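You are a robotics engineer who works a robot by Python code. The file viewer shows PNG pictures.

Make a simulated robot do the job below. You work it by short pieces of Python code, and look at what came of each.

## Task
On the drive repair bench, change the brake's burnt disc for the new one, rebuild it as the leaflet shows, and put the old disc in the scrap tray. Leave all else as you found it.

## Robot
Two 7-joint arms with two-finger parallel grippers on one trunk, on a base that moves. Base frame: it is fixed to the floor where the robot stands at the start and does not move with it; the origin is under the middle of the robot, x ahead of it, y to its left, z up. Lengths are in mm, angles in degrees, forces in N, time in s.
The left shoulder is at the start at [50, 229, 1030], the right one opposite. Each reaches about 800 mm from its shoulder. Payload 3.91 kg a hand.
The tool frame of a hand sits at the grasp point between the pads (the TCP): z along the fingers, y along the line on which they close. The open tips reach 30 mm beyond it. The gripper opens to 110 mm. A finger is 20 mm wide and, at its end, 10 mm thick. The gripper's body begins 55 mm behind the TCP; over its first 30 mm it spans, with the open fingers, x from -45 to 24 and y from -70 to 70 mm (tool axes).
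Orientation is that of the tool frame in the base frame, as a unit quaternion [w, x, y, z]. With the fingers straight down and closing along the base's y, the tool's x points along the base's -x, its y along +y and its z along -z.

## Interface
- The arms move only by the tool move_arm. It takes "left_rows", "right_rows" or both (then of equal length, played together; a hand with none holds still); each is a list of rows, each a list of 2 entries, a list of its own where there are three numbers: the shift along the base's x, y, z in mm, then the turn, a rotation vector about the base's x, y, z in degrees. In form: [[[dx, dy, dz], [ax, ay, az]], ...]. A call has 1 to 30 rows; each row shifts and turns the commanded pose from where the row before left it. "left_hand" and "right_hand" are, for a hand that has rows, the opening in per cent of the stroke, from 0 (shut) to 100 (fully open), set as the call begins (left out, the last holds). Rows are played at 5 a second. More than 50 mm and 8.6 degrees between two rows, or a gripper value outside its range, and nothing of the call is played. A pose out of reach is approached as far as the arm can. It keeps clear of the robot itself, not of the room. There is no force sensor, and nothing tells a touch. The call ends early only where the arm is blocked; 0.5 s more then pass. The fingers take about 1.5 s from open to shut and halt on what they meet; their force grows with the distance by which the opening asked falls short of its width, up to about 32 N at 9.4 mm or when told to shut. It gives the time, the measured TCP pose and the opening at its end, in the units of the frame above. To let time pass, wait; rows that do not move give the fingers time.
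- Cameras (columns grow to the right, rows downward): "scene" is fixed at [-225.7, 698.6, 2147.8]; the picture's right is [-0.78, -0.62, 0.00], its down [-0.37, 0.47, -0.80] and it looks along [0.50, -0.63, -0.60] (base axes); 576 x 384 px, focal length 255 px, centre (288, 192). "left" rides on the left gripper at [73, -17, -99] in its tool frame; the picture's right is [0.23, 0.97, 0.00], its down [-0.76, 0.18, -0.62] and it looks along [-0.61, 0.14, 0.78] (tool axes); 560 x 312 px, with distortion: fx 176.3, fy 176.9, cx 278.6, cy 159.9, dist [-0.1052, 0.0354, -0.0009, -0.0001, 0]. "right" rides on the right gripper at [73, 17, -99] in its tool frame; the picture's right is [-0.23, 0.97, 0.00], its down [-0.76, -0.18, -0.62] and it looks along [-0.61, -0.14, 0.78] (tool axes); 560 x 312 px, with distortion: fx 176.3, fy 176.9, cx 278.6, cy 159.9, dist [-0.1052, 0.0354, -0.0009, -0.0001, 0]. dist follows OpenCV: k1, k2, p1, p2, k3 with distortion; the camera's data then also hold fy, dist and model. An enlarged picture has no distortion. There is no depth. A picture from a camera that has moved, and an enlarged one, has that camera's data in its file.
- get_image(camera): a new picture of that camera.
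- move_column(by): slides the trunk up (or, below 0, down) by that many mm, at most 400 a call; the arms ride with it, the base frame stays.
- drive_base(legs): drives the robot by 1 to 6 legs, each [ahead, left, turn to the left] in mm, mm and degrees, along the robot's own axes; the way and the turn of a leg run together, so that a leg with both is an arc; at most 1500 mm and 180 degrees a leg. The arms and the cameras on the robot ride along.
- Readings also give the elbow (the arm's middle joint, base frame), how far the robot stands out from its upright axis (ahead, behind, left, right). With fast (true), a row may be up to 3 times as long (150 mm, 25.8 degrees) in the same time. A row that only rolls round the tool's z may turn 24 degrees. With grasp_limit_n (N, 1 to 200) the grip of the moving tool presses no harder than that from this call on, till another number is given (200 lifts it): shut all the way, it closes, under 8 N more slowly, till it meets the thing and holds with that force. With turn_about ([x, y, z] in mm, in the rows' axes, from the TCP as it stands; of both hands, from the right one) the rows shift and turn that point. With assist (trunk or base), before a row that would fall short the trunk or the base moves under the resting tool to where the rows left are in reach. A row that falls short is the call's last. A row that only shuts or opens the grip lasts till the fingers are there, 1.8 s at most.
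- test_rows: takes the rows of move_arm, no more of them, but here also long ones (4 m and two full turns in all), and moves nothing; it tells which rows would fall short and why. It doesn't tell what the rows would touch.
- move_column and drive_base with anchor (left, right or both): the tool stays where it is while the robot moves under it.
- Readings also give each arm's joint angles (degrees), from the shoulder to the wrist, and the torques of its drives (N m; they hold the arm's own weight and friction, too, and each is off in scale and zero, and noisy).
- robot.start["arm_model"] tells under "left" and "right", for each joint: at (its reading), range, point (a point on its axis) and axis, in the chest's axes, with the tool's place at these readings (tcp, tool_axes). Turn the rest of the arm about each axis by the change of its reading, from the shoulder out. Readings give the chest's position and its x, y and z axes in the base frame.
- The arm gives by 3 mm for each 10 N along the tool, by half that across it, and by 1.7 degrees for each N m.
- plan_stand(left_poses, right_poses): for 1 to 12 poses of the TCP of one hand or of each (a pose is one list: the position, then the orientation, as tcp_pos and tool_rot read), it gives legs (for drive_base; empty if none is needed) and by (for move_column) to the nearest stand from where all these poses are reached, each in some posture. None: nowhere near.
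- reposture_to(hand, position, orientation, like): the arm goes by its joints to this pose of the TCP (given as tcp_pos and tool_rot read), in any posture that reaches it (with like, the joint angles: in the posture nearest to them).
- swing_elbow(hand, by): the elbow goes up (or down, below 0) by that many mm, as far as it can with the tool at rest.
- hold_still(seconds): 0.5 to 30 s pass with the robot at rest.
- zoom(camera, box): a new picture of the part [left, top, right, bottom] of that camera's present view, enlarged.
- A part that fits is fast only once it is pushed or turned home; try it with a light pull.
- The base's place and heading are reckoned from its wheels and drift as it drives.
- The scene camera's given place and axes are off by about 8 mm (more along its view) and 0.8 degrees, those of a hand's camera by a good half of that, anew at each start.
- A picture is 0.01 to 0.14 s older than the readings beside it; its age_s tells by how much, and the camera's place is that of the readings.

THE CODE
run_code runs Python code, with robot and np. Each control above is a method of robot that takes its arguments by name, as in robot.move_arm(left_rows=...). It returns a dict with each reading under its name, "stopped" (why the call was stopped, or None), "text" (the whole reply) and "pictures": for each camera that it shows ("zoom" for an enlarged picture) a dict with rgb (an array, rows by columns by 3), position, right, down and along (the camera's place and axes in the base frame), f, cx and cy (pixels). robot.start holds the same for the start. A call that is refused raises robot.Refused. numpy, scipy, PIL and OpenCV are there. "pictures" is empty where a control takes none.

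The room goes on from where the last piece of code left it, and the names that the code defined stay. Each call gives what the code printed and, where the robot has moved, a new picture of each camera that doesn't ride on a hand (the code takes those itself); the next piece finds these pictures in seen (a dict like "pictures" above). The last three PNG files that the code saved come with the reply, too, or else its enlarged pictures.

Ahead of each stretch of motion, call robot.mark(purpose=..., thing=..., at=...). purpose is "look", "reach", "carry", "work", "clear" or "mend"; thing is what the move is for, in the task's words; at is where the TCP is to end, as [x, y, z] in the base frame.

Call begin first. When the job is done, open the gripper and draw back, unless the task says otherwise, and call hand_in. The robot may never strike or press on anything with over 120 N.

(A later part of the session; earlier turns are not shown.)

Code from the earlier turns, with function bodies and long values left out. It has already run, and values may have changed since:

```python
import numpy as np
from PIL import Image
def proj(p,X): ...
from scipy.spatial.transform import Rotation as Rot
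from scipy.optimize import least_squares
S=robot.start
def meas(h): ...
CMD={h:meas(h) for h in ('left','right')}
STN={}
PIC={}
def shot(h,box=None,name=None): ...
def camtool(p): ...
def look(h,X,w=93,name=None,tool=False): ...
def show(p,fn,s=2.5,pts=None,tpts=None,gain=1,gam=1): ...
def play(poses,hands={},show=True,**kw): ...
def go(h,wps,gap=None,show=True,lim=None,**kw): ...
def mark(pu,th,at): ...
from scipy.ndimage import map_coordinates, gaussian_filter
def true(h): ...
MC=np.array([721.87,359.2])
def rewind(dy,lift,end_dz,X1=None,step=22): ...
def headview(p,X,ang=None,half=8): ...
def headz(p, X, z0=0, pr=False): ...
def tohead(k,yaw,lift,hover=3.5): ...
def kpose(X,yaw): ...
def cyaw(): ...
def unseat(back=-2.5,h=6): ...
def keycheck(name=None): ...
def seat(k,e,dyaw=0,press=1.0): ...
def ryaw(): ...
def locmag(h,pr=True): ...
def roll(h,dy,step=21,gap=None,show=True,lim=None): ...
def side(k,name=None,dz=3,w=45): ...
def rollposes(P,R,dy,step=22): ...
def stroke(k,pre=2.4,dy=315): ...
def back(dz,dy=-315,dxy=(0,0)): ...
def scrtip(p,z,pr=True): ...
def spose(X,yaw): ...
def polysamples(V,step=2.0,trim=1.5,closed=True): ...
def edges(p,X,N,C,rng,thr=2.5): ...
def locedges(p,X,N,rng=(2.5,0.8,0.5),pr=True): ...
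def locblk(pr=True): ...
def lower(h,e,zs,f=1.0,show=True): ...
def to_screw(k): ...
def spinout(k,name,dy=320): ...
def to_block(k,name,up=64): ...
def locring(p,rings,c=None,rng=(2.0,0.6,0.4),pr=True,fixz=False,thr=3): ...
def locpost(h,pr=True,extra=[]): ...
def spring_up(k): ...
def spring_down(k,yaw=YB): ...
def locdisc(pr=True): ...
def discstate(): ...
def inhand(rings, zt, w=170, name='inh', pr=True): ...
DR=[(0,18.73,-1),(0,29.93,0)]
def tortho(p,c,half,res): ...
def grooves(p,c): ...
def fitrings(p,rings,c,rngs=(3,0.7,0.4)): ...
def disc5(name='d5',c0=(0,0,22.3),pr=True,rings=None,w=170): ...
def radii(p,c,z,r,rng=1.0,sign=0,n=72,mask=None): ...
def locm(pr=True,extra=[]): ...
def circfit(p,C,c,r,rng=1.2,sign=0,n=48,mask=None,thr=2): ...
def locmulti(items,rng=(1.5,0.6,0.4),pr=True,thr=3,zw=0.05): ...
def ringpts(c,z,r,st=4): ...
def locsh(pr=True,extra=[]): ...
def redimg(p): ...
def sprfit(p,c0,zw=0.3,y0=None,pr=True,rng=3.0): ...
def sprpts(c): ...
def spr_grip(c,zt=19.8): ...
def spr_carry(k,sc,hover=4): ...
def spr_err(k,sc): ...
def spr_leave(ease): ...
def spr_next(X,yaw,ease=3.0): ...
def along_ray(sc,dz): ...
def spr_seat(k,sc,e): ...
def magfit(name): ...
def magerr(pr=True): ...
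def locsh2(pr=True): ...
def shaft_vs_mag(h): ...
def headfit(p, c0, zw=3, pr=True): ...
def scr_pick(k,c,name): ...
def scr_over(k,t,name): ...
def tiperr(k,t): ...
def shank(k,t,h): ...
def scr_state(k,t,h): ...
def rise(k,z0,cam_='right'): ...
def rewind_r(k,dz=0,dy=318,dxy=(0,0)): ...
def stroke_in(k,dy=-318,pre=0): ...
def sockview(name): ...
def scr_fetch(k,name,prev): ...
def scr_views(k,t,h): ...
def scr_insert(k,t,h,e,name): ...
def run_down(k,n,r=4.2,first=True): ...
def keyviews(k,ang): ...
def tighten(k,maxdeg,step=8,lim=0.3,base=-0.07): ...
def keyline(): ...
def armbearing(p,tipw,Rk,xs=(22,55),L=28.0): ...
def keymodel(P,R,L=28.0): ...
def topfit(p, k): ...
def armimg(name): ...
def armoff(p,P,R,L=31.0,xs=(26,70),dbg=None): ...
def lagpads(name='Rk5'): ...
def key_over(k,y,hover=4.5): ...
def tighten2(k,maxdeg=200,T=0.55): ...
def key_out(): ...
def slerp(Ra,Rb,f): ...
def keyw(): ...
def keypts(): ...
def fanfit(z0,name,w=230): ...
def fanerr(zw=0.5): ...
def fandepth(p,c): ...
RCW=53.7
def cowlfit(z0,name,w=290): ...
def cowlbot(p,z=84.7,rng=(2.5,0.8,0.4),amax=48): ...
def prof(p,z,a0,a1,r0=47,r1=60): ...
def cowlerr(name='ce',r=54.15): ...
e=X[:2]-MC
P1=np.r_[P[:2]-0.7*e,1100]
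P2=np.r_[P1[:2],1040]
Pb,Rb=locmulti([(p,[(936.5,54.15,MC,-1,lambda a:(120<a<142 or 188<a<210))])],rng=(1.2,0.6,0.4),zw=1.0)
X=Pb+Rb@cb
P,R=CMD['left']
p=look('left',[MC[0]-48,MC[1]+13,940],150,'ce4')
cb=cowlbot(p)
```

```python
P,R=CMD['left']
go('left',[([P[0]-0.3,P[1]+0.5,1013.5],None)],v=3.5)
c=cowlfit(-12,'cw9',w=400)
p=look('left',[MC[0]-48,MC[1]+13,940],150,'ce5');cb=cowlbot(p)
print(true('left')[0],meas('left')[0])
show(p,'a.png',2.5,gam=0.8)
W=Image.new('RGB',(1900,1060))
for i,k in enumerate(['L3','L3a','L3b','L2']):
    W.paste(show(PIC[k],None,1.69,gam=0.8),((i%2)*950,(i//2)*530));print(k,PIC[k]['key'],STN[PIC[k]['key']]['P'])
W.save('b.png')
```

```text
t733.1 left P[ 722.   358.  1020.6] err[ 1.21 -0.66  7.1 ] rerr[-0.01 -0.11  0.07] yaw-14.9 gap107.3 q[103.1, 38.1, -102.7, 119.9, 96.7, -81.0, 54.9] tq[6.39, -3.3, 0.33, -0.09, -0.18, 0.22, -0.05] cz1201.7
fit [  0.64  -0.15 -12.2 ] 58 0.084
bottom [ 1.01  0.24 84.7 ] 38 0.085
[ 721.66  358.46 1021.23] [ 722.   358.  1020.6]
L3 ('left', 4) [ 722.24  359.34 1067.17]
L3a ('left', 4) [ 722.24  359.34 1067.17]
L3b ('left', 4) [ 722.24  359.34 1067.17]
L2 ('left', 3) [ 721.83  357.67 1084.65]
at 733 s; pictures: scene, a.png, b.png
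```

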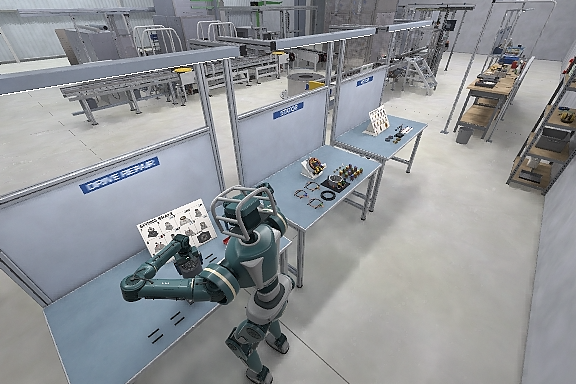

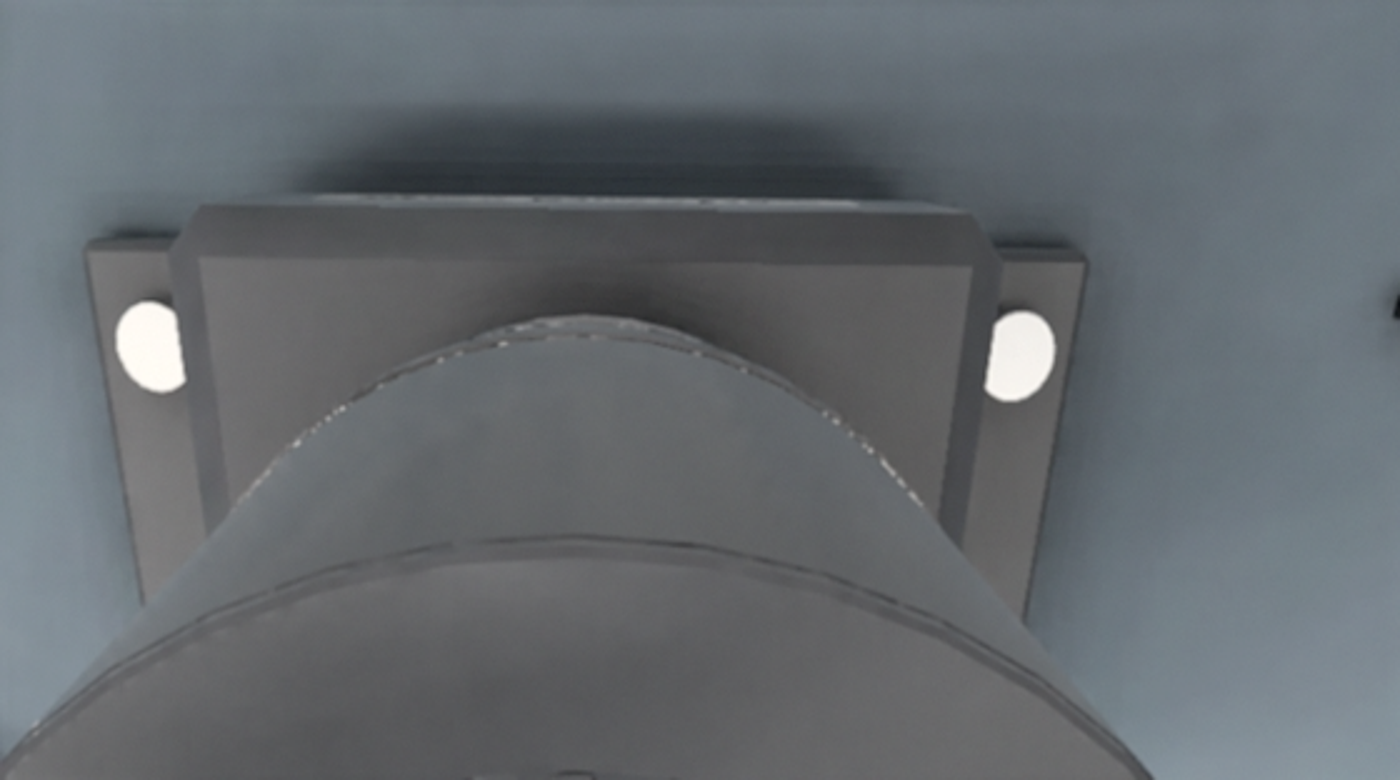

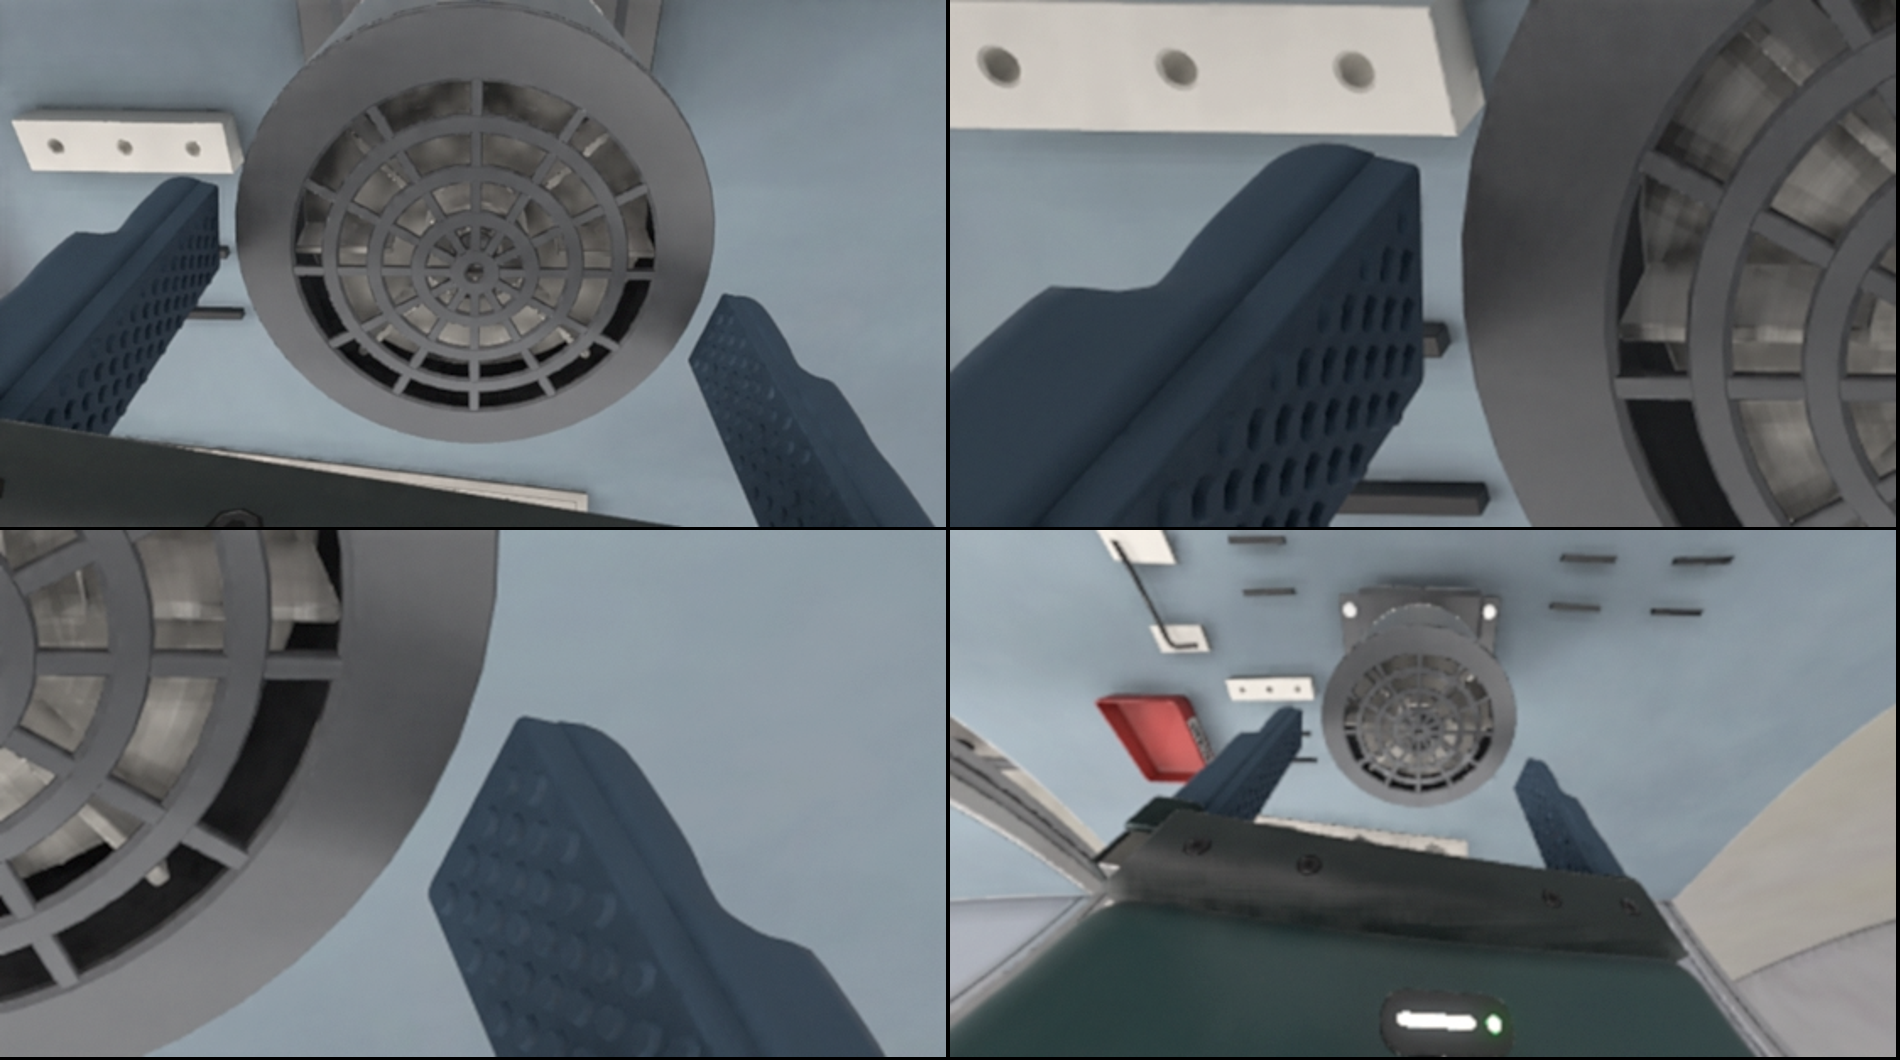

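```python
from scipy import ndimage as ndi
def bolts(p):
    g=p['rgb'].astype(float).min(2);m=g>190;lb,n=ndi.label(m);out=[]
    for i in range(1,n+1):
        mm=lb==i
        if mm.sum()>300:
            d=ndi.binary_dilation(mm,iterations=2);w=np.clip((g-110)/110,0,1)*d;yy,xx=np.mgrid[:g.shape[0],:g.shape[1]]
            out.append([(w*xx).sum()/w.sum()+.5,(w*yy).sum()/w.sum()+.5,w.sum()])
    out=np.array(sorted(out));C=camtool(p)
    D=[(u-C['cx'])/C['f']*C['right']+(v-C['cy'])/C['f']*C['down']+C['along'] for u,v,_ in out];D=np.array([d/d[2] for d in D])
    return np.linalg.norm(D[0]-D[-1])
for k in ['ce2','ce4','ce5']:
    b=bolts(PIC[k]);print(k,b,STN[PIC[k]['key']]['P'])
P,R=CMD['left']
go('left',[([P[0],P[1],1023.0],None)],v=4)
c=cowlfit(-12,'cw10',w=400)
p=look('left',[MC[0]-48,MC[1]+13,940],150,'ce6');cb=cowlbot(p)
print(true('left')[0],meas('left')[0],bolts(p))
show(p,'a.png',2.5,gam=0.8)
```

```text
ce2 0.4708838289098692 [ 722.39  359.25 1039.45]
ce4 0.4987948019735564 [ 722.62  358.05 1022.72]
ce5 0.5004151982407538 [ 721.66  358.46 1021.23]
t734.2 left P[ 722.   358.1 1020.6] err[ 1.21 -0.56 -2.4 ] rerr[-0.01 -0.11  0.07] yaw-14.9 gap107.3 q[103.2, 38.2, -102.5, 120.2, 96.7, -81.1, 55.2] tq[14.22, -1.79, 5.52, -0.65, 0.29, -0.73, -0.07] cz1200.9
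fit [  0.82  -0.17 -12.23] 56 0.086
bottom [ 1.23 -0.19 84.7 ] 32 0.065
[ 721.66  358.51 1021.23] [ 722.   358.1 1020.6] 0.5004437133819609
at 734 s; pictures: scene, a.png
```

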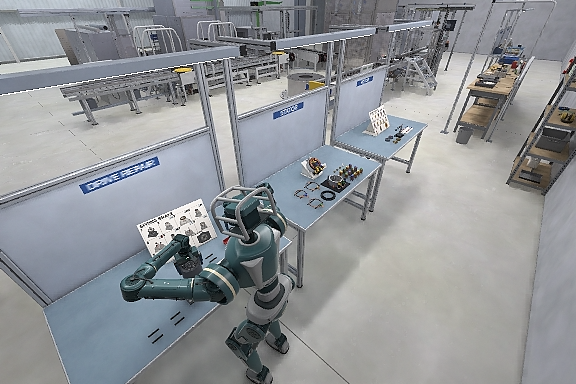

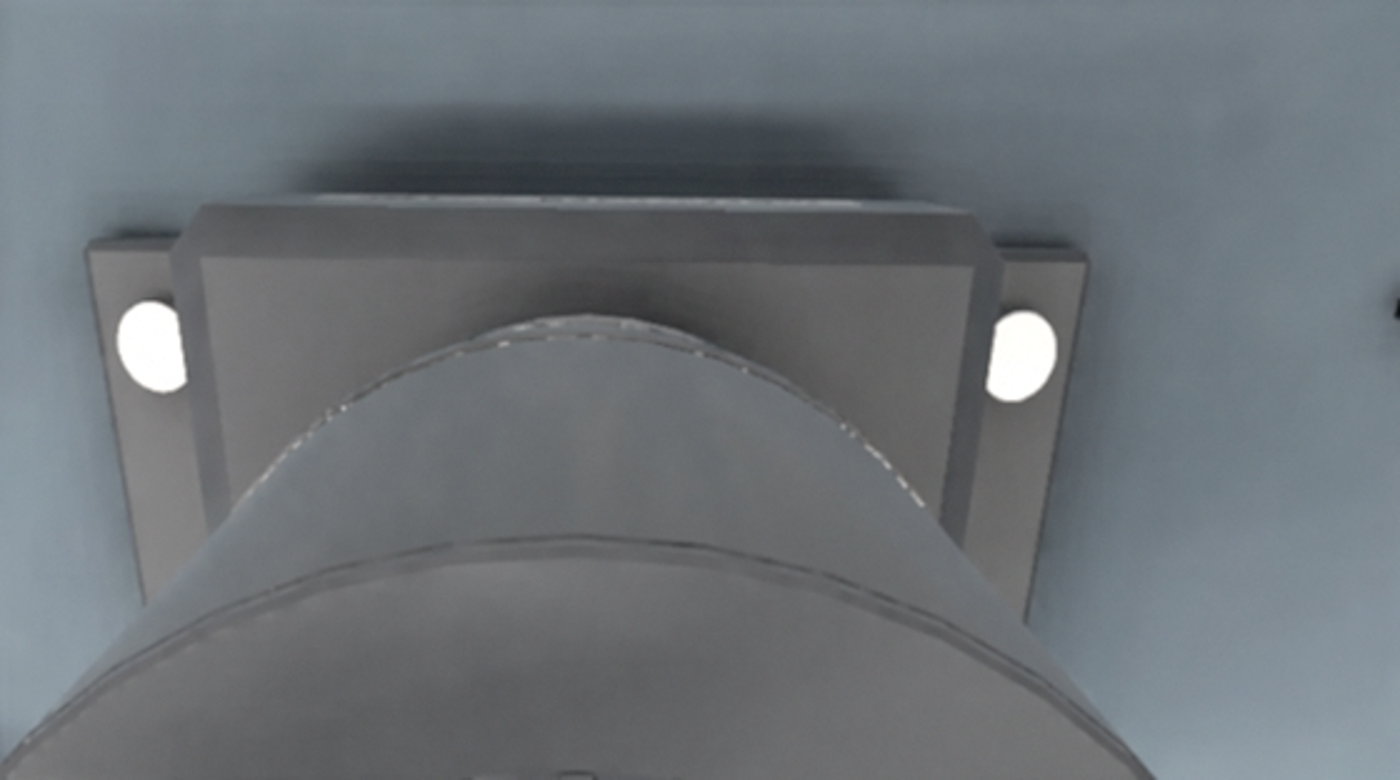

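```python
W=Image.new('RGB',(1900,1590))
for i,k in enumerate(['L2a','L2k','L2h','L2b','L2r','R2a']):
    W.paste(show(PIC[k],None,1.69,gam=0.8),((i%2)*950,(i//2)*530));print(k,PIC[k]['key'],STN[PIC[k]['key']]['P'])
W.save('b.png')
p0=PIC['cowl_grip'];C=camtool(p0)
print(C)
```

```text
L2a ('left', 3) [ 721.83  357.67 1084.65]
L2k ('left', 3) [ 721.83  357.67 1084.65]
L2h ('left', 3) [ 721.83  357.67 1084.65]
L2b ('left', 3) [ 721.83  357.67 1084.65]
L2r ('left', 3) [ 721.83  357.67 1084.65]
R2a ('right', 2) [ 787.05  106.42 1190.67]
{'position': array([  70.26,  -14.89, -100.1 ]), 'right': array([ 0.23,  0.97, -0.  ]), 'down': array([-0.77,  0.18, -0.62]), 'along': array([-0.6 ,  0.14,  0.79]), 'f': 305.1, 'cx': 285.0, 'cy': 169.5, 'age_s': 0.073, 'rgb': array([[[221, 214, 205],
        [222, 215, 207],
        [215, 209, 201],
        ...,
        [110, 125, 135],
        [113, 127, 138],
        [113, 126, 137]],

       [[221, 214, 205],
        [220, 214, 205],
        [220, 214, 205],
        ...,
        [112, 127, 136],
        [113, 127, 137],
        [112, 125, 136]],

       [[220, 213, 204],
        [220, 214, 204],
        [222, 216, 206],
        ...,
        [113, 127, 137],
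        [113, 127, 136],
        [113, 127, 137]],

       ...,

       [[ 29,  45,  44],
        [ 28,  44,  44],
        [ 28,  45,  45],
        ...,
        [ 35,  38,  39],
        [ 36,  38,  39],
        [ 40,  43,  43]],

       [[ 28,  43,  43],
        [ 28,  45,  44],
        [ 28,  44,  44],
        ...,
        [ 37,  40,  41],
        [ 38,  41,  41],
        [ 38,  41,  40]],

       [[ 30,  44,  44],
        [ 30,  46,  45],
        [ 28,  45,  44],
        ...,
        [ 41,  45,  45],
        [ 40,  43,  43],
        [ 41,  45,  43]]], shape=(312, 560, 3), dtype=uint8), 'h': 'left', 'key': ('left', 6), 't': 14.8}
at 734 s; pictures: b.png
```

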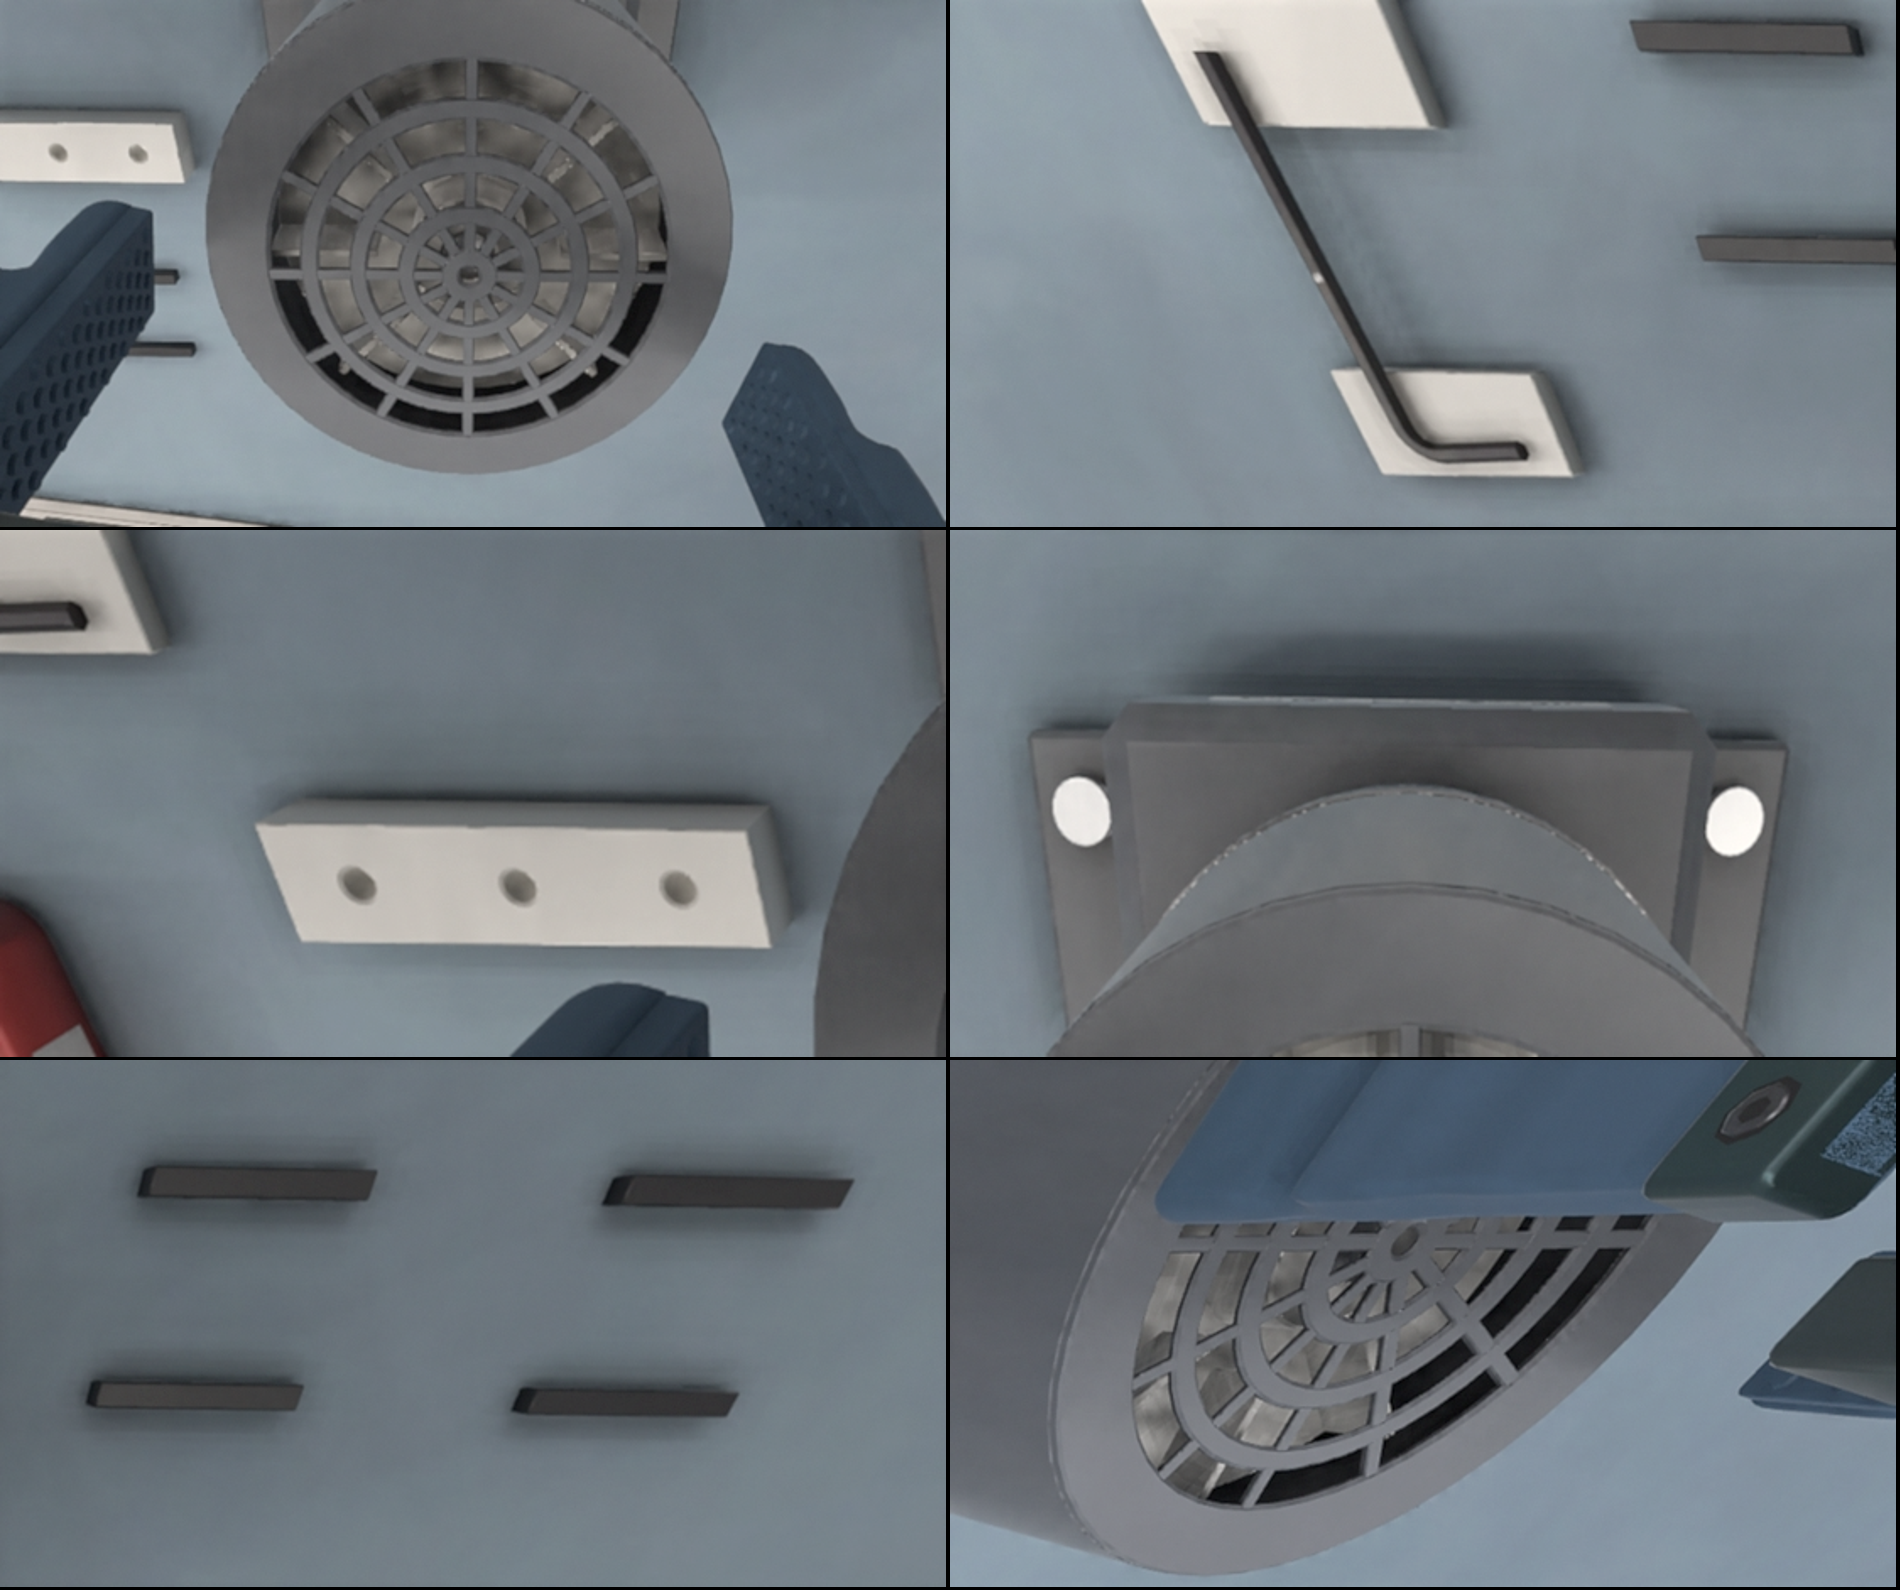

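```python
P,R=CMD['left']
mark('clear','cowl',[721,358.5,1084])
play({'left':[(np.array([P[0]-0.2,P[1]-0.3,1021.0]),R)]*4},{'left':100})
c=cowlfit(-12,'cw11',w=400)
P,R=CMD['left']
d=R@np.array([0,0.7*c[1],0])
go('left',[(P+d+[0,0,20],None,8),(P+d+[0,0,63],None,12)])
c=cowlfit(51,'cw12',w=230)
p=look('left',[MC[0]-48,MC[1]+13,940],140,'ce7')
c0=fitrings(PIC['L2a'],[(0,RCW,0)],[0,0,51])
b0=bolts(PIC['L2b']);b1=bolts(p)
K=1/((1/0.47088-1/0.5004)/18.2);print(K)
print('cowl top above bolts: start',K/b0-(c0[2]+100.1),'now',K/b1-(c[2]+100.1))
show(p,'a.png',2,gam=0.8);show(PIC['cw12'],'b.png',2,gam=0.8)
```

```text
t735.1 left P[ 722.   358.1 1020.8] err[ 1.41 -0.26 -0.2 ] rerr[-0.01 -0.11  0.07] yaw-14.9 gap109.6 q[103.1, 38.2, -102.5, 120.1, 96.6, -81.1, 55.1] tq[11.86, -2.67, 3.81, -0.81, -0.02, 0.0, -0.08] cz1201.2
fit [  0.54  -0.2  -11.91] 51 0.06
t737.1 left P[ 720.9  358.9 1085.2] err[0.35 0.68 1.2 ] rerr[-0.01 -0.11  0.07] yaw-14.9 gap109.6 q[109.6, 38.6, -97.6, 118.5, 105.6, -86.9, 53.4] tq[12.07, -3.93, 4.26, -2.0, 0.06, -0.14, -0.07] cz1201.8
fit [ 0.    0.01 50.96] 97 0.06
fit [ 0.23  0.97 51.65] 99 0.049
145.2722224390244
cowl top above bolts: start 201.46619250232584 now 201.99228305112973
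at 737 s; pictures: scene, a.png, b.png
```

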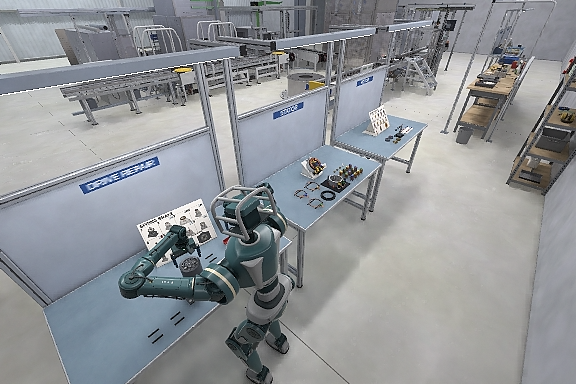

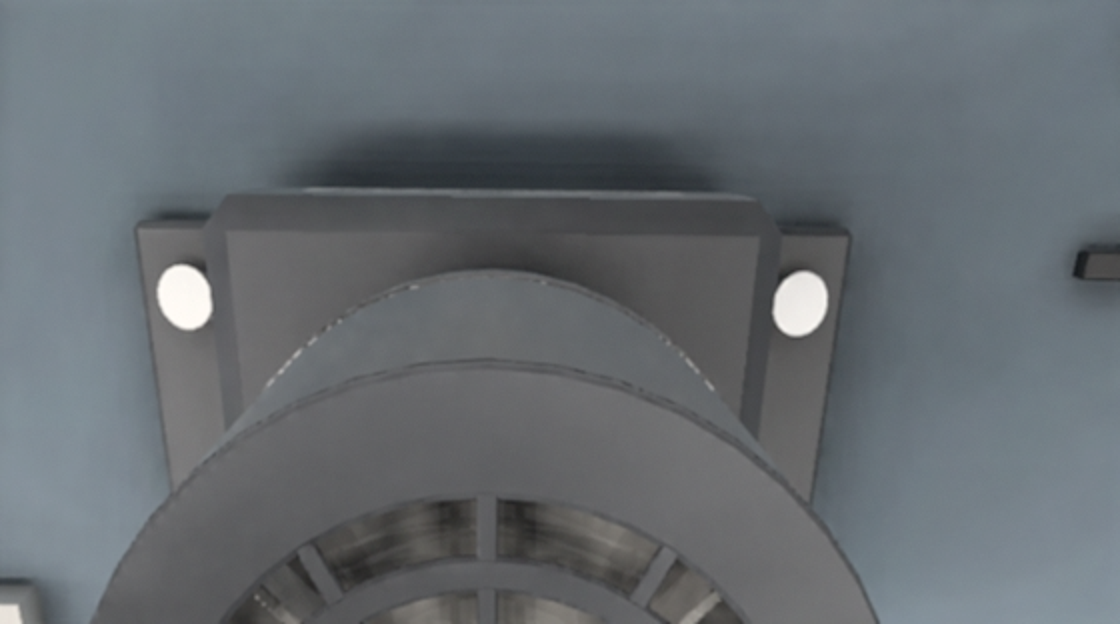

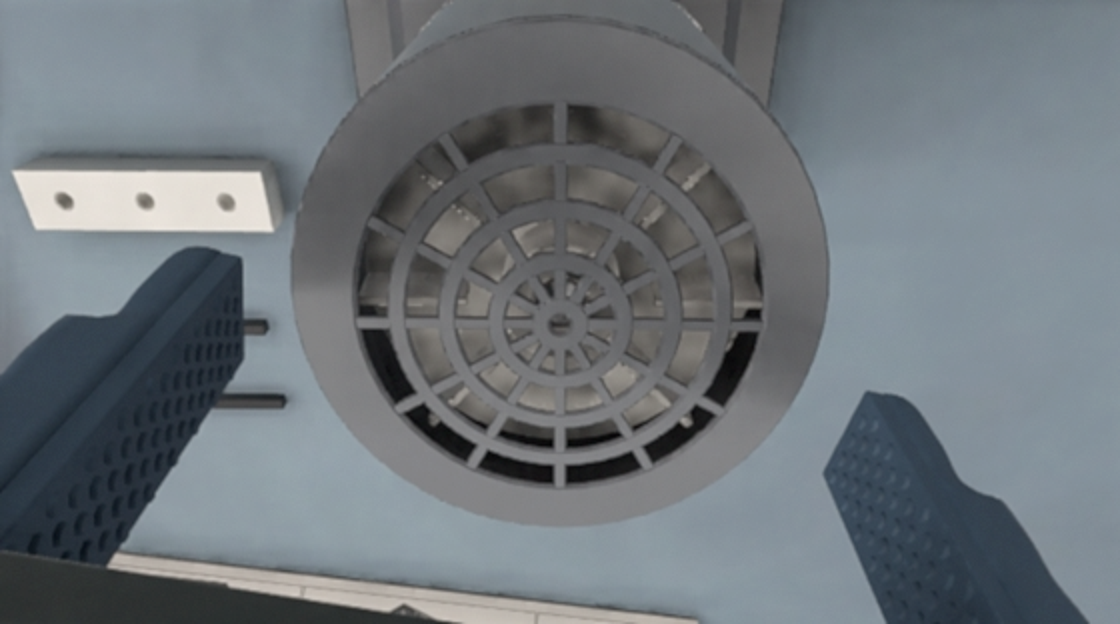

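```python
def sameshot(p0,name=None):
    # zoom with nearly the same view (in the tool frame) as an older picture
    C=camtool(p0);w=560*176.3/p0['f']
    best=None
    X=C['position']+200*((280-C['cx'])/C['f']*C['right']+(156-C['cy'])/C['f']*C['down']+C['along'])
    return look(p0['h'],X,w,name,tool=True)
def samp(p,X,Rm=None,dP=None):
    C=camtool(p);uv=proj(C,X)-0.5;g=gaussian_filter(p['rgb'].astype(float).mean(2),1.0)
    return map_coordinates(g,[uv[:,1],uv[:,0]],order=1,mode='nearest'),uv
new={k:sameshot(PIC[k]) for k in ['L2b','L2r','L2k','L2h','L2a']}
def backp(p,uv,z):
    C=camtool(p);D=((uv[:,:1]-C['cx'])/C['f'])*C['right']+((uv[:,1:]-C['cy'])/C['f'])*C['down']+C['along']
    return C['position']+D*((z-C['position'][2])/D[:,2])[:,None]
def region(p,box,z,st=1):
    l,t,r,b=box;yy,xx=np.mgrid[t:b:st,l:r:st];return backp(p,np.c_[xx.ravel()+.5,yy.ravel()+.5],z)
zm=1084.65-801
regs=[('L2r',(70,50,235,95),zm-5),('L2r',(345,55,515,100),zm-5),('L2r',(40,180,190,215),zm-5),('L2r',(295,180,450,220),zm-5),
      ('L2k',(395,5,550,40),zm-5),('L2k',(435,130,540,160),zm-5),('L2b',(40,115,88,200),zm-12),('L2b',(455,115,505,200),zm-12)]
def reg(regs,x0,rot=True):
    data=[]
    for k,box,z in regs:
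        X=region(PIC[k],box,z);I,_=samp(PIC[k],X);g=gaussian_filter(new[k]['rgb'].astype(float).mean(2),1.0);data.append((k,X,(I-I.mean())/I.std(),g,camtool(new[k])))
    def f(x):
        out=[]
        for k,X,I,g,C in data:
            Y=(Rot.from_rotvec(np.radians(x[3:6])).apply(X) if rot else X)+x[:3];uv=proj(C,Y)-.5
            J=map_coordinates(g,[uv[:,1],uv[:,0]],order=1,mode='nearest');out.append((J-J.mean())/J.std()-I)
        return np.concatenate(out)
    so=least_squares(f,x0,loss='soft_l1',f_scale=0.2,diff_step=None,x_scale=1.0);return so.x,np.std(so.fun)
x,s_=reg(regs,np.array([-0.2,-0.9,-0.5,0,0,0]));print(x,s_)
cs=[fitrings(sameshot(PIC['L2a']),[(0,RCW,0)],[0,0,51]) for _ in range(2)]
print('expected',Rot.from_rotvec(np.radians(x[3:6])).apply(c0)+x[:3],'now',np.mean(cs,0))
```

```text
[-1.06 -1.28 -0.08 -0.12  0.02 -0.22] 0.1238746529887942
fit [-0.01  0.   50.99] 97 0.053
fit [-0.02 -0.   50.98] 97 0.049
expected [-0.8  -0.2  51.56] now [-0.02  0.   50.99]
at 737 s; pictures: 2003_zoom.png, 2005_zoom.png, 2007_zoom.png
```

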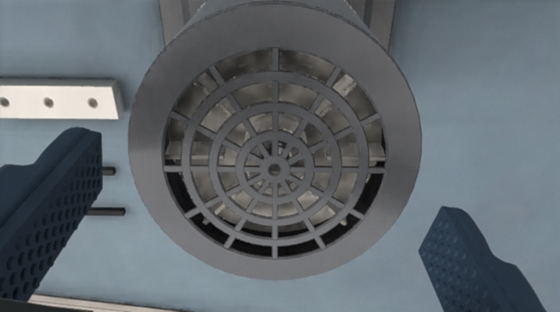

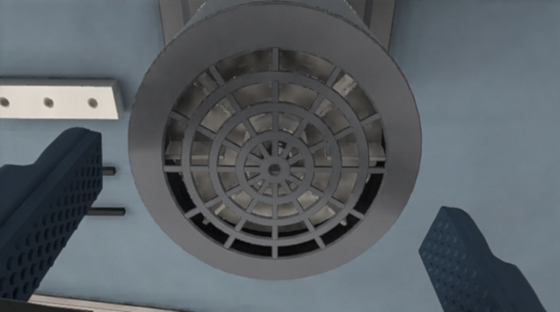

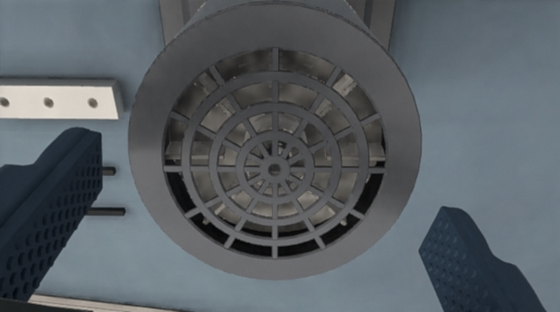

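```python
hb=np.median([1]);
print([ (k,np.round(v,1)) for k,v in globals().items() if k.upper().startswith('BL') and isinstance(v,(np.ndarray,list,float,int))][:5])
regs2=regs+[('L2h',(140,150,480,255),zm-22),('L2a',(92,152,112,175),zm-5),('L2a',(85,195,122,218),zm-5),('L2k',(215,205,385,295),zm-12),('L2b',(90,95,450,135),zm-55)]
x,s_=reg(regs2,x);print(x,s_)
print('expected',Rot.from_rotvec(np.radians(x[3:6])).apply(c0)+x[:3])
# photometric fit of the cowl's top face
k='L2a';aa=np.radians(np.arange(0,360,1.));X=np.vstack([np.c_[c0[0]+r*np.cos(aa),c0[1]+r*np.sin(aa),0*aa+c0[2]] for r in np.arange(50,57,0.25)])
I,_=samp(PIC[k],X)
def f(x):
    J,uv=samp(new[k],X+x[:3]);ok=(uv[:,1]>2);return (J*x[3]+x[4]-I)*ok*(_[:,1]>2)
so=least_squares(f,[-.2,-.9,-.6,1,0],loss='soft_l1',f_scale=3);print(so.x, c0+so.x[:3])
W=Image.new('RGB',(1680,1872))
W.paste(show(PIC['L2b'],None,3,gam=0.8),(0,0));W.paste(show(new['L2b'],None,3,gam=0.8),(0,936));W.save('a.png')
```

```text
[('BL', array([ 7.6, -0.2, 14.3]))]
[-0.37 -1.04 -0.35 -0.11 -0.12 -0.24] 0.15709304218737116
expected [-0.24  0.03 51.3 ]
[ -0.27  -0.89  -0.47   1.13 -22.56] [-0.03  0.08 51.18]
at 737 s; pictures: a.png
```

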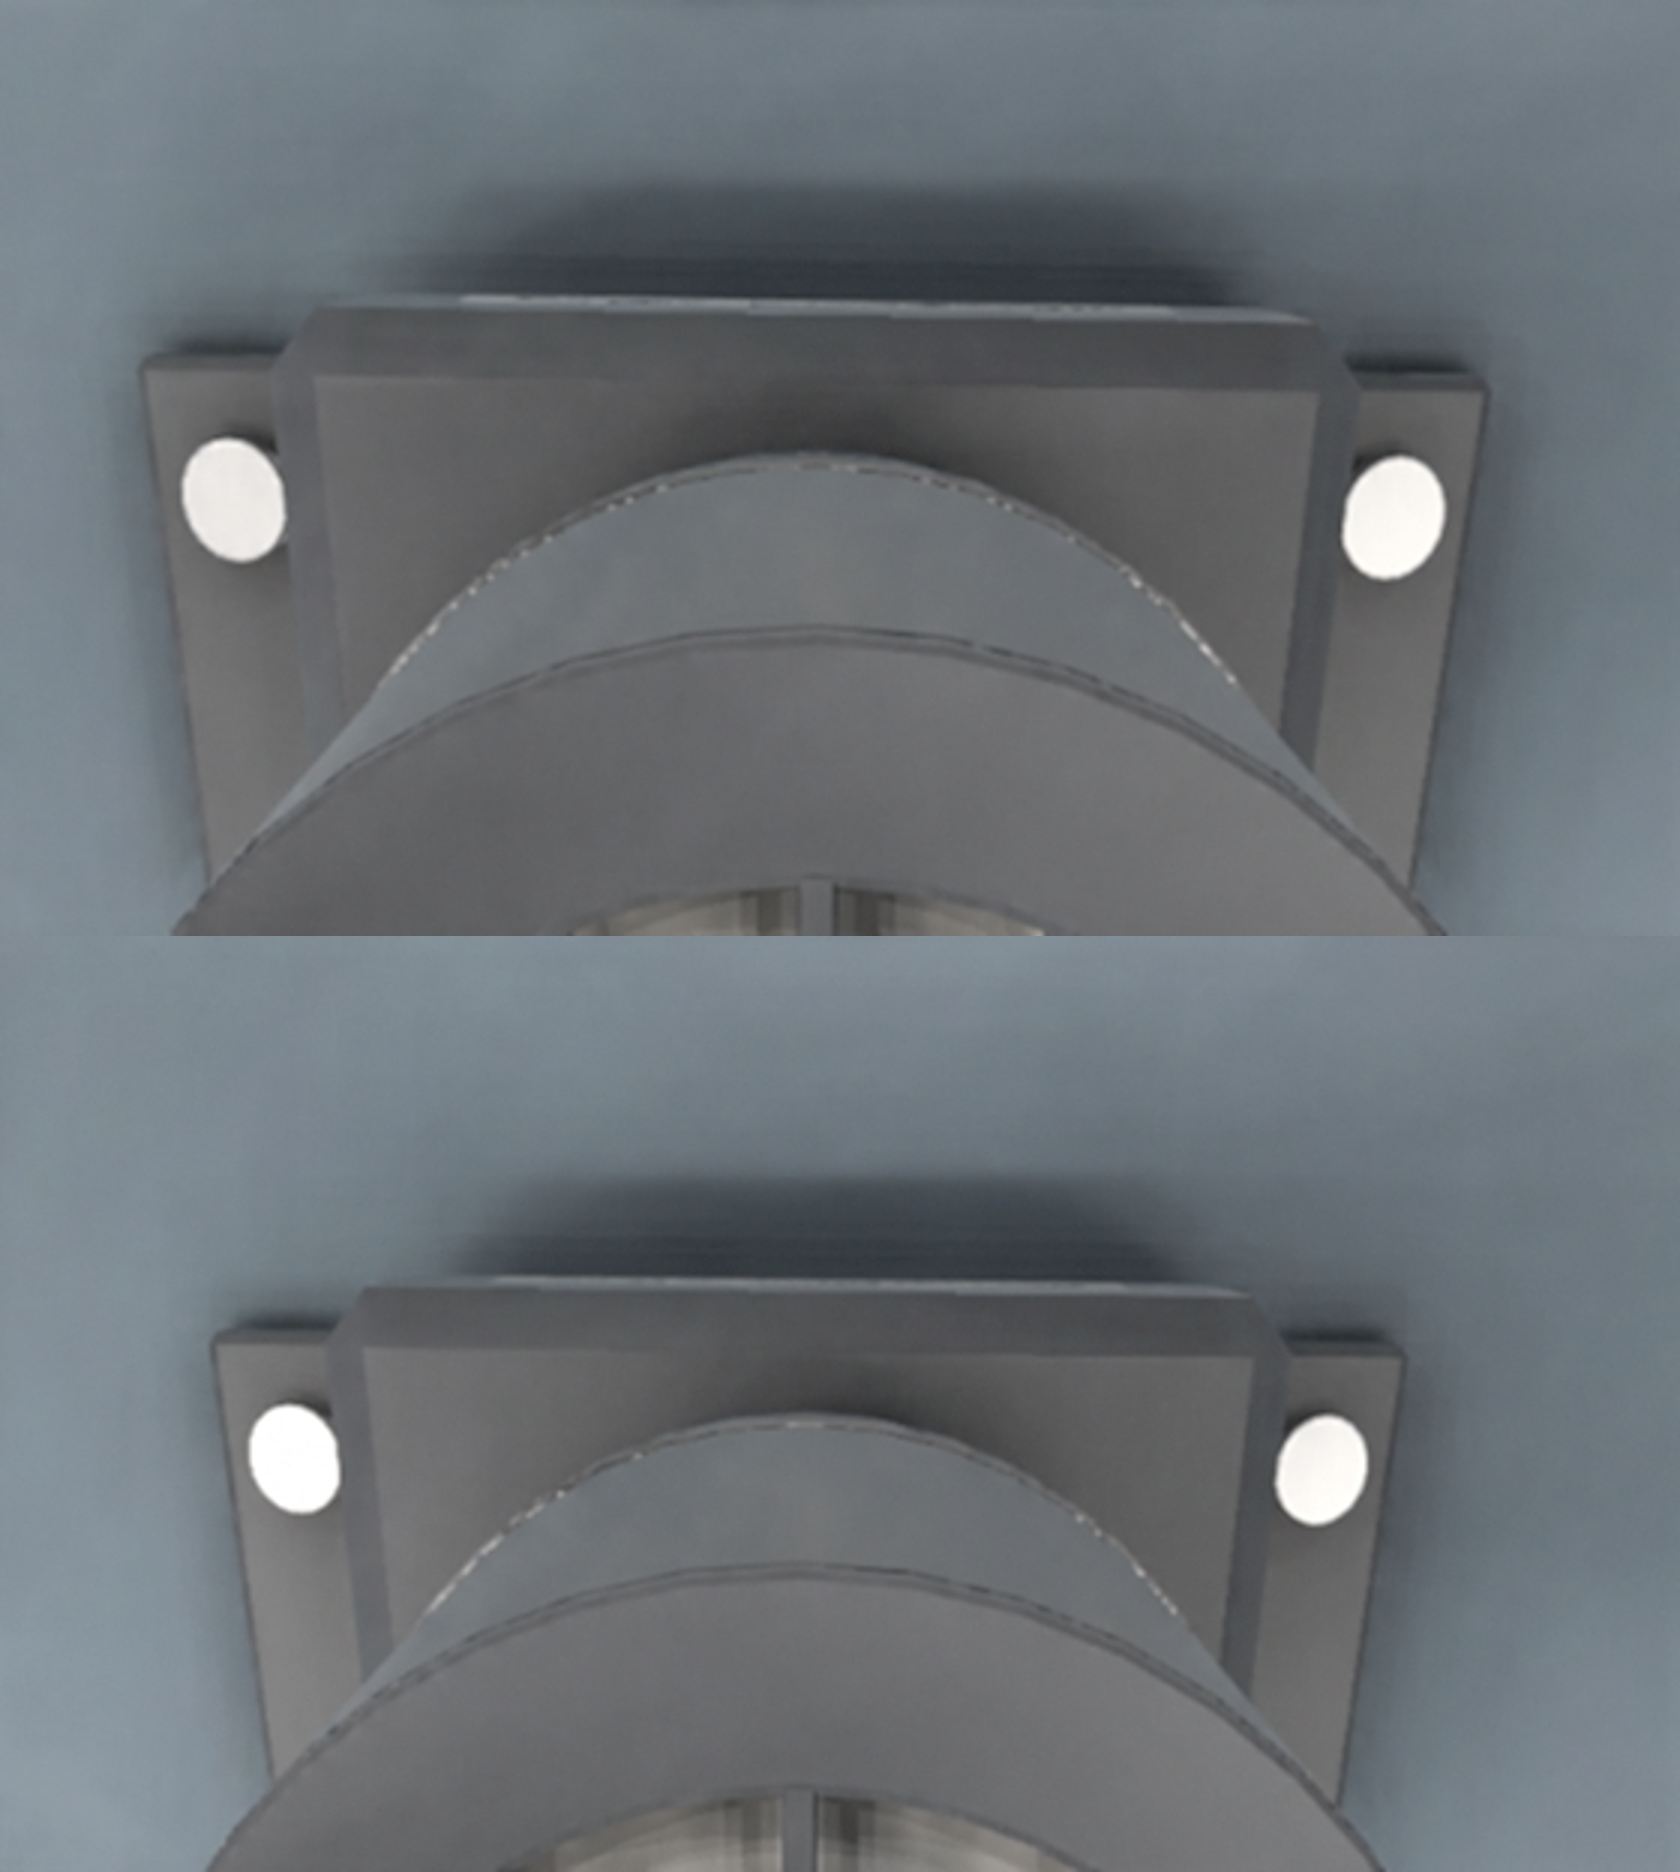

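```python
P,R=CMD['left']
mark('clear','cowl',[670,500,1130])
go('left',[(P+[-3,10,25],None),([670,500,1130],None)])
c=inhand(DR,58,name='od3')
print(DR)
p=shot('right',None,'Rf')
show(p,'a.png',2.5,pts=[[757,-60,827],[762,48,827],[889,38,827],[883,-70,827],[822,-11,804]])
show(PIC['od3'],'b.png',2.5,tpts=ringpts(c,c[2],DR[0][1],10))
print(CMD['right'],meas('right'),S['right_finger_gap'])
```

```text
t738.9 left P[ 670.2  501.2 1133.2] err[0.2 1.2 3.2] rerr[-0.13 -0.1  -0.06] yaw-15.1 gap109.6 q[115.9, 67.3, -94.0, 124.5, 109.5, -100.4, 33.4] tq[8.87, -6.1, 3.41, -2.29, -0.01, -0.1, 0.0] cz1202.1
in hand [-0.08 -0.5  59.  ] 203 0.043
[(0, 18.73, -1), (0, 29.93, 0)]
(array([935.5, -91. , 866. ]), array([[-1.  ,  0.05,  0.  ],
       [ 0.05,  1.  ,  0.  ],
       [ 0.  ,  0.  , -1.  ]])) (array([936.4, -91.9, 867.4]), array([[-1.  ,  0.04, -0.  ],
       [ 0.04,  1.  ,  0.  ],
       [ 0.  ,  0.  , -1.  ]])) 74.1
at 739 s; pictures: scene, a.png, b.png
```

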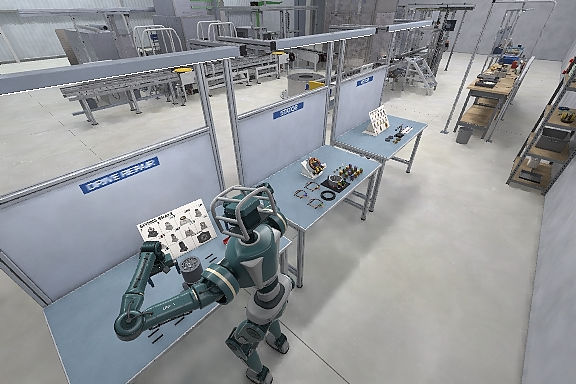

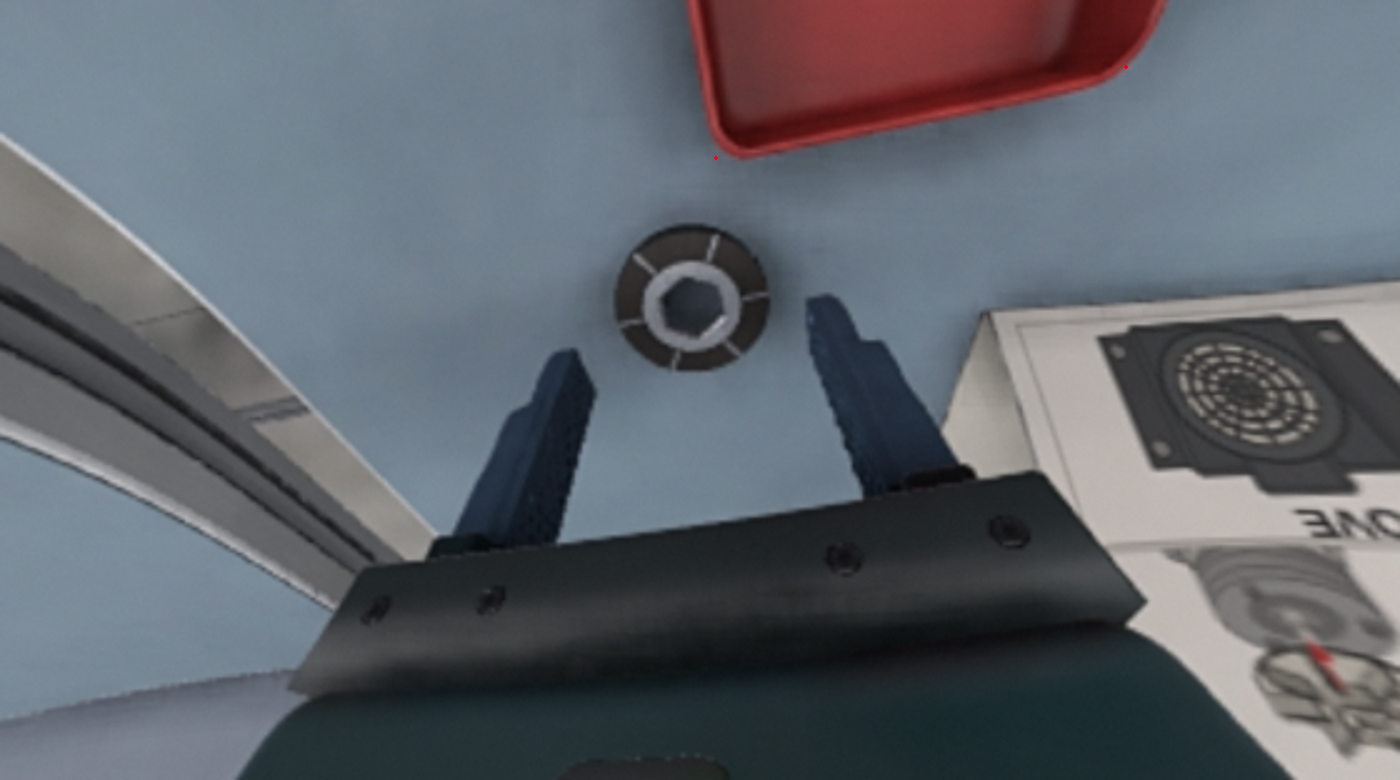

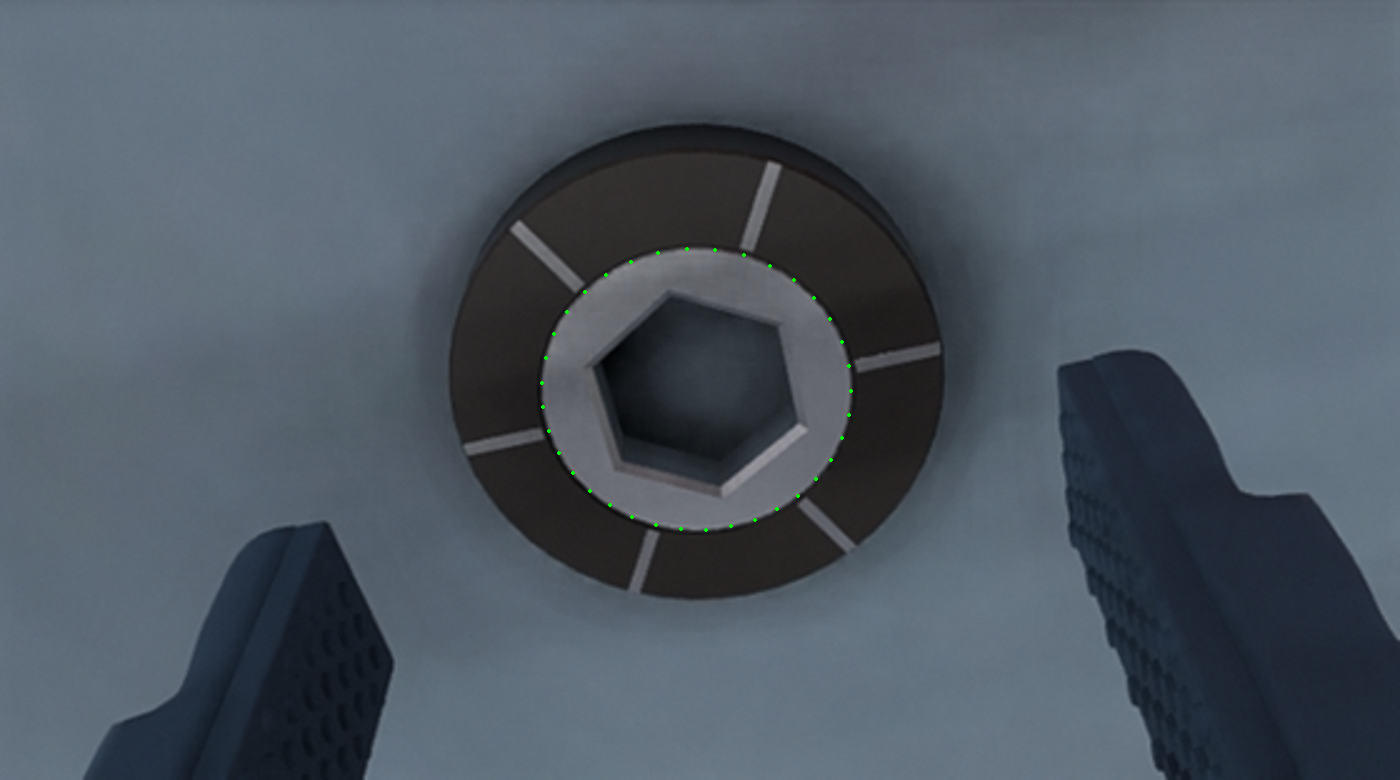

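```python
P,R=CMD['right']
Pt=P+R@np.array([c[0],0.8*c[1],c[2]-22.4])
mark('reach','old disc',Pt+[1,-1,1])
go('right',[(Pt,None)],v=12)
x=disc5('od4',(0,0,22.4))
c=inhand(DR,22.4,name='od5')
show(PIC['od5'],'a.png',2.5)
```

```text
t740.2 right P[935.1 -92.4 830.3] err[-0.46 -1.    0.9 ] rerr[0.12 0.11 0.19] yaw-2.4 gap74.1 q[84.1, 50.6, -116.2, 75.9, -85.7, 59.5, -142.6] tq[13.29, -0.23, 5.14, -0.67, -0.12, -0.09, 0.13] cz1202.1
disc5 [-0.33 -0.23 21.9  -0.09 -0.16] 220 0.067 hex 0.11
in hand [-0.3  -0.21 21.83] 216 0.068
at 740 s; pictures: scene, a.png
```

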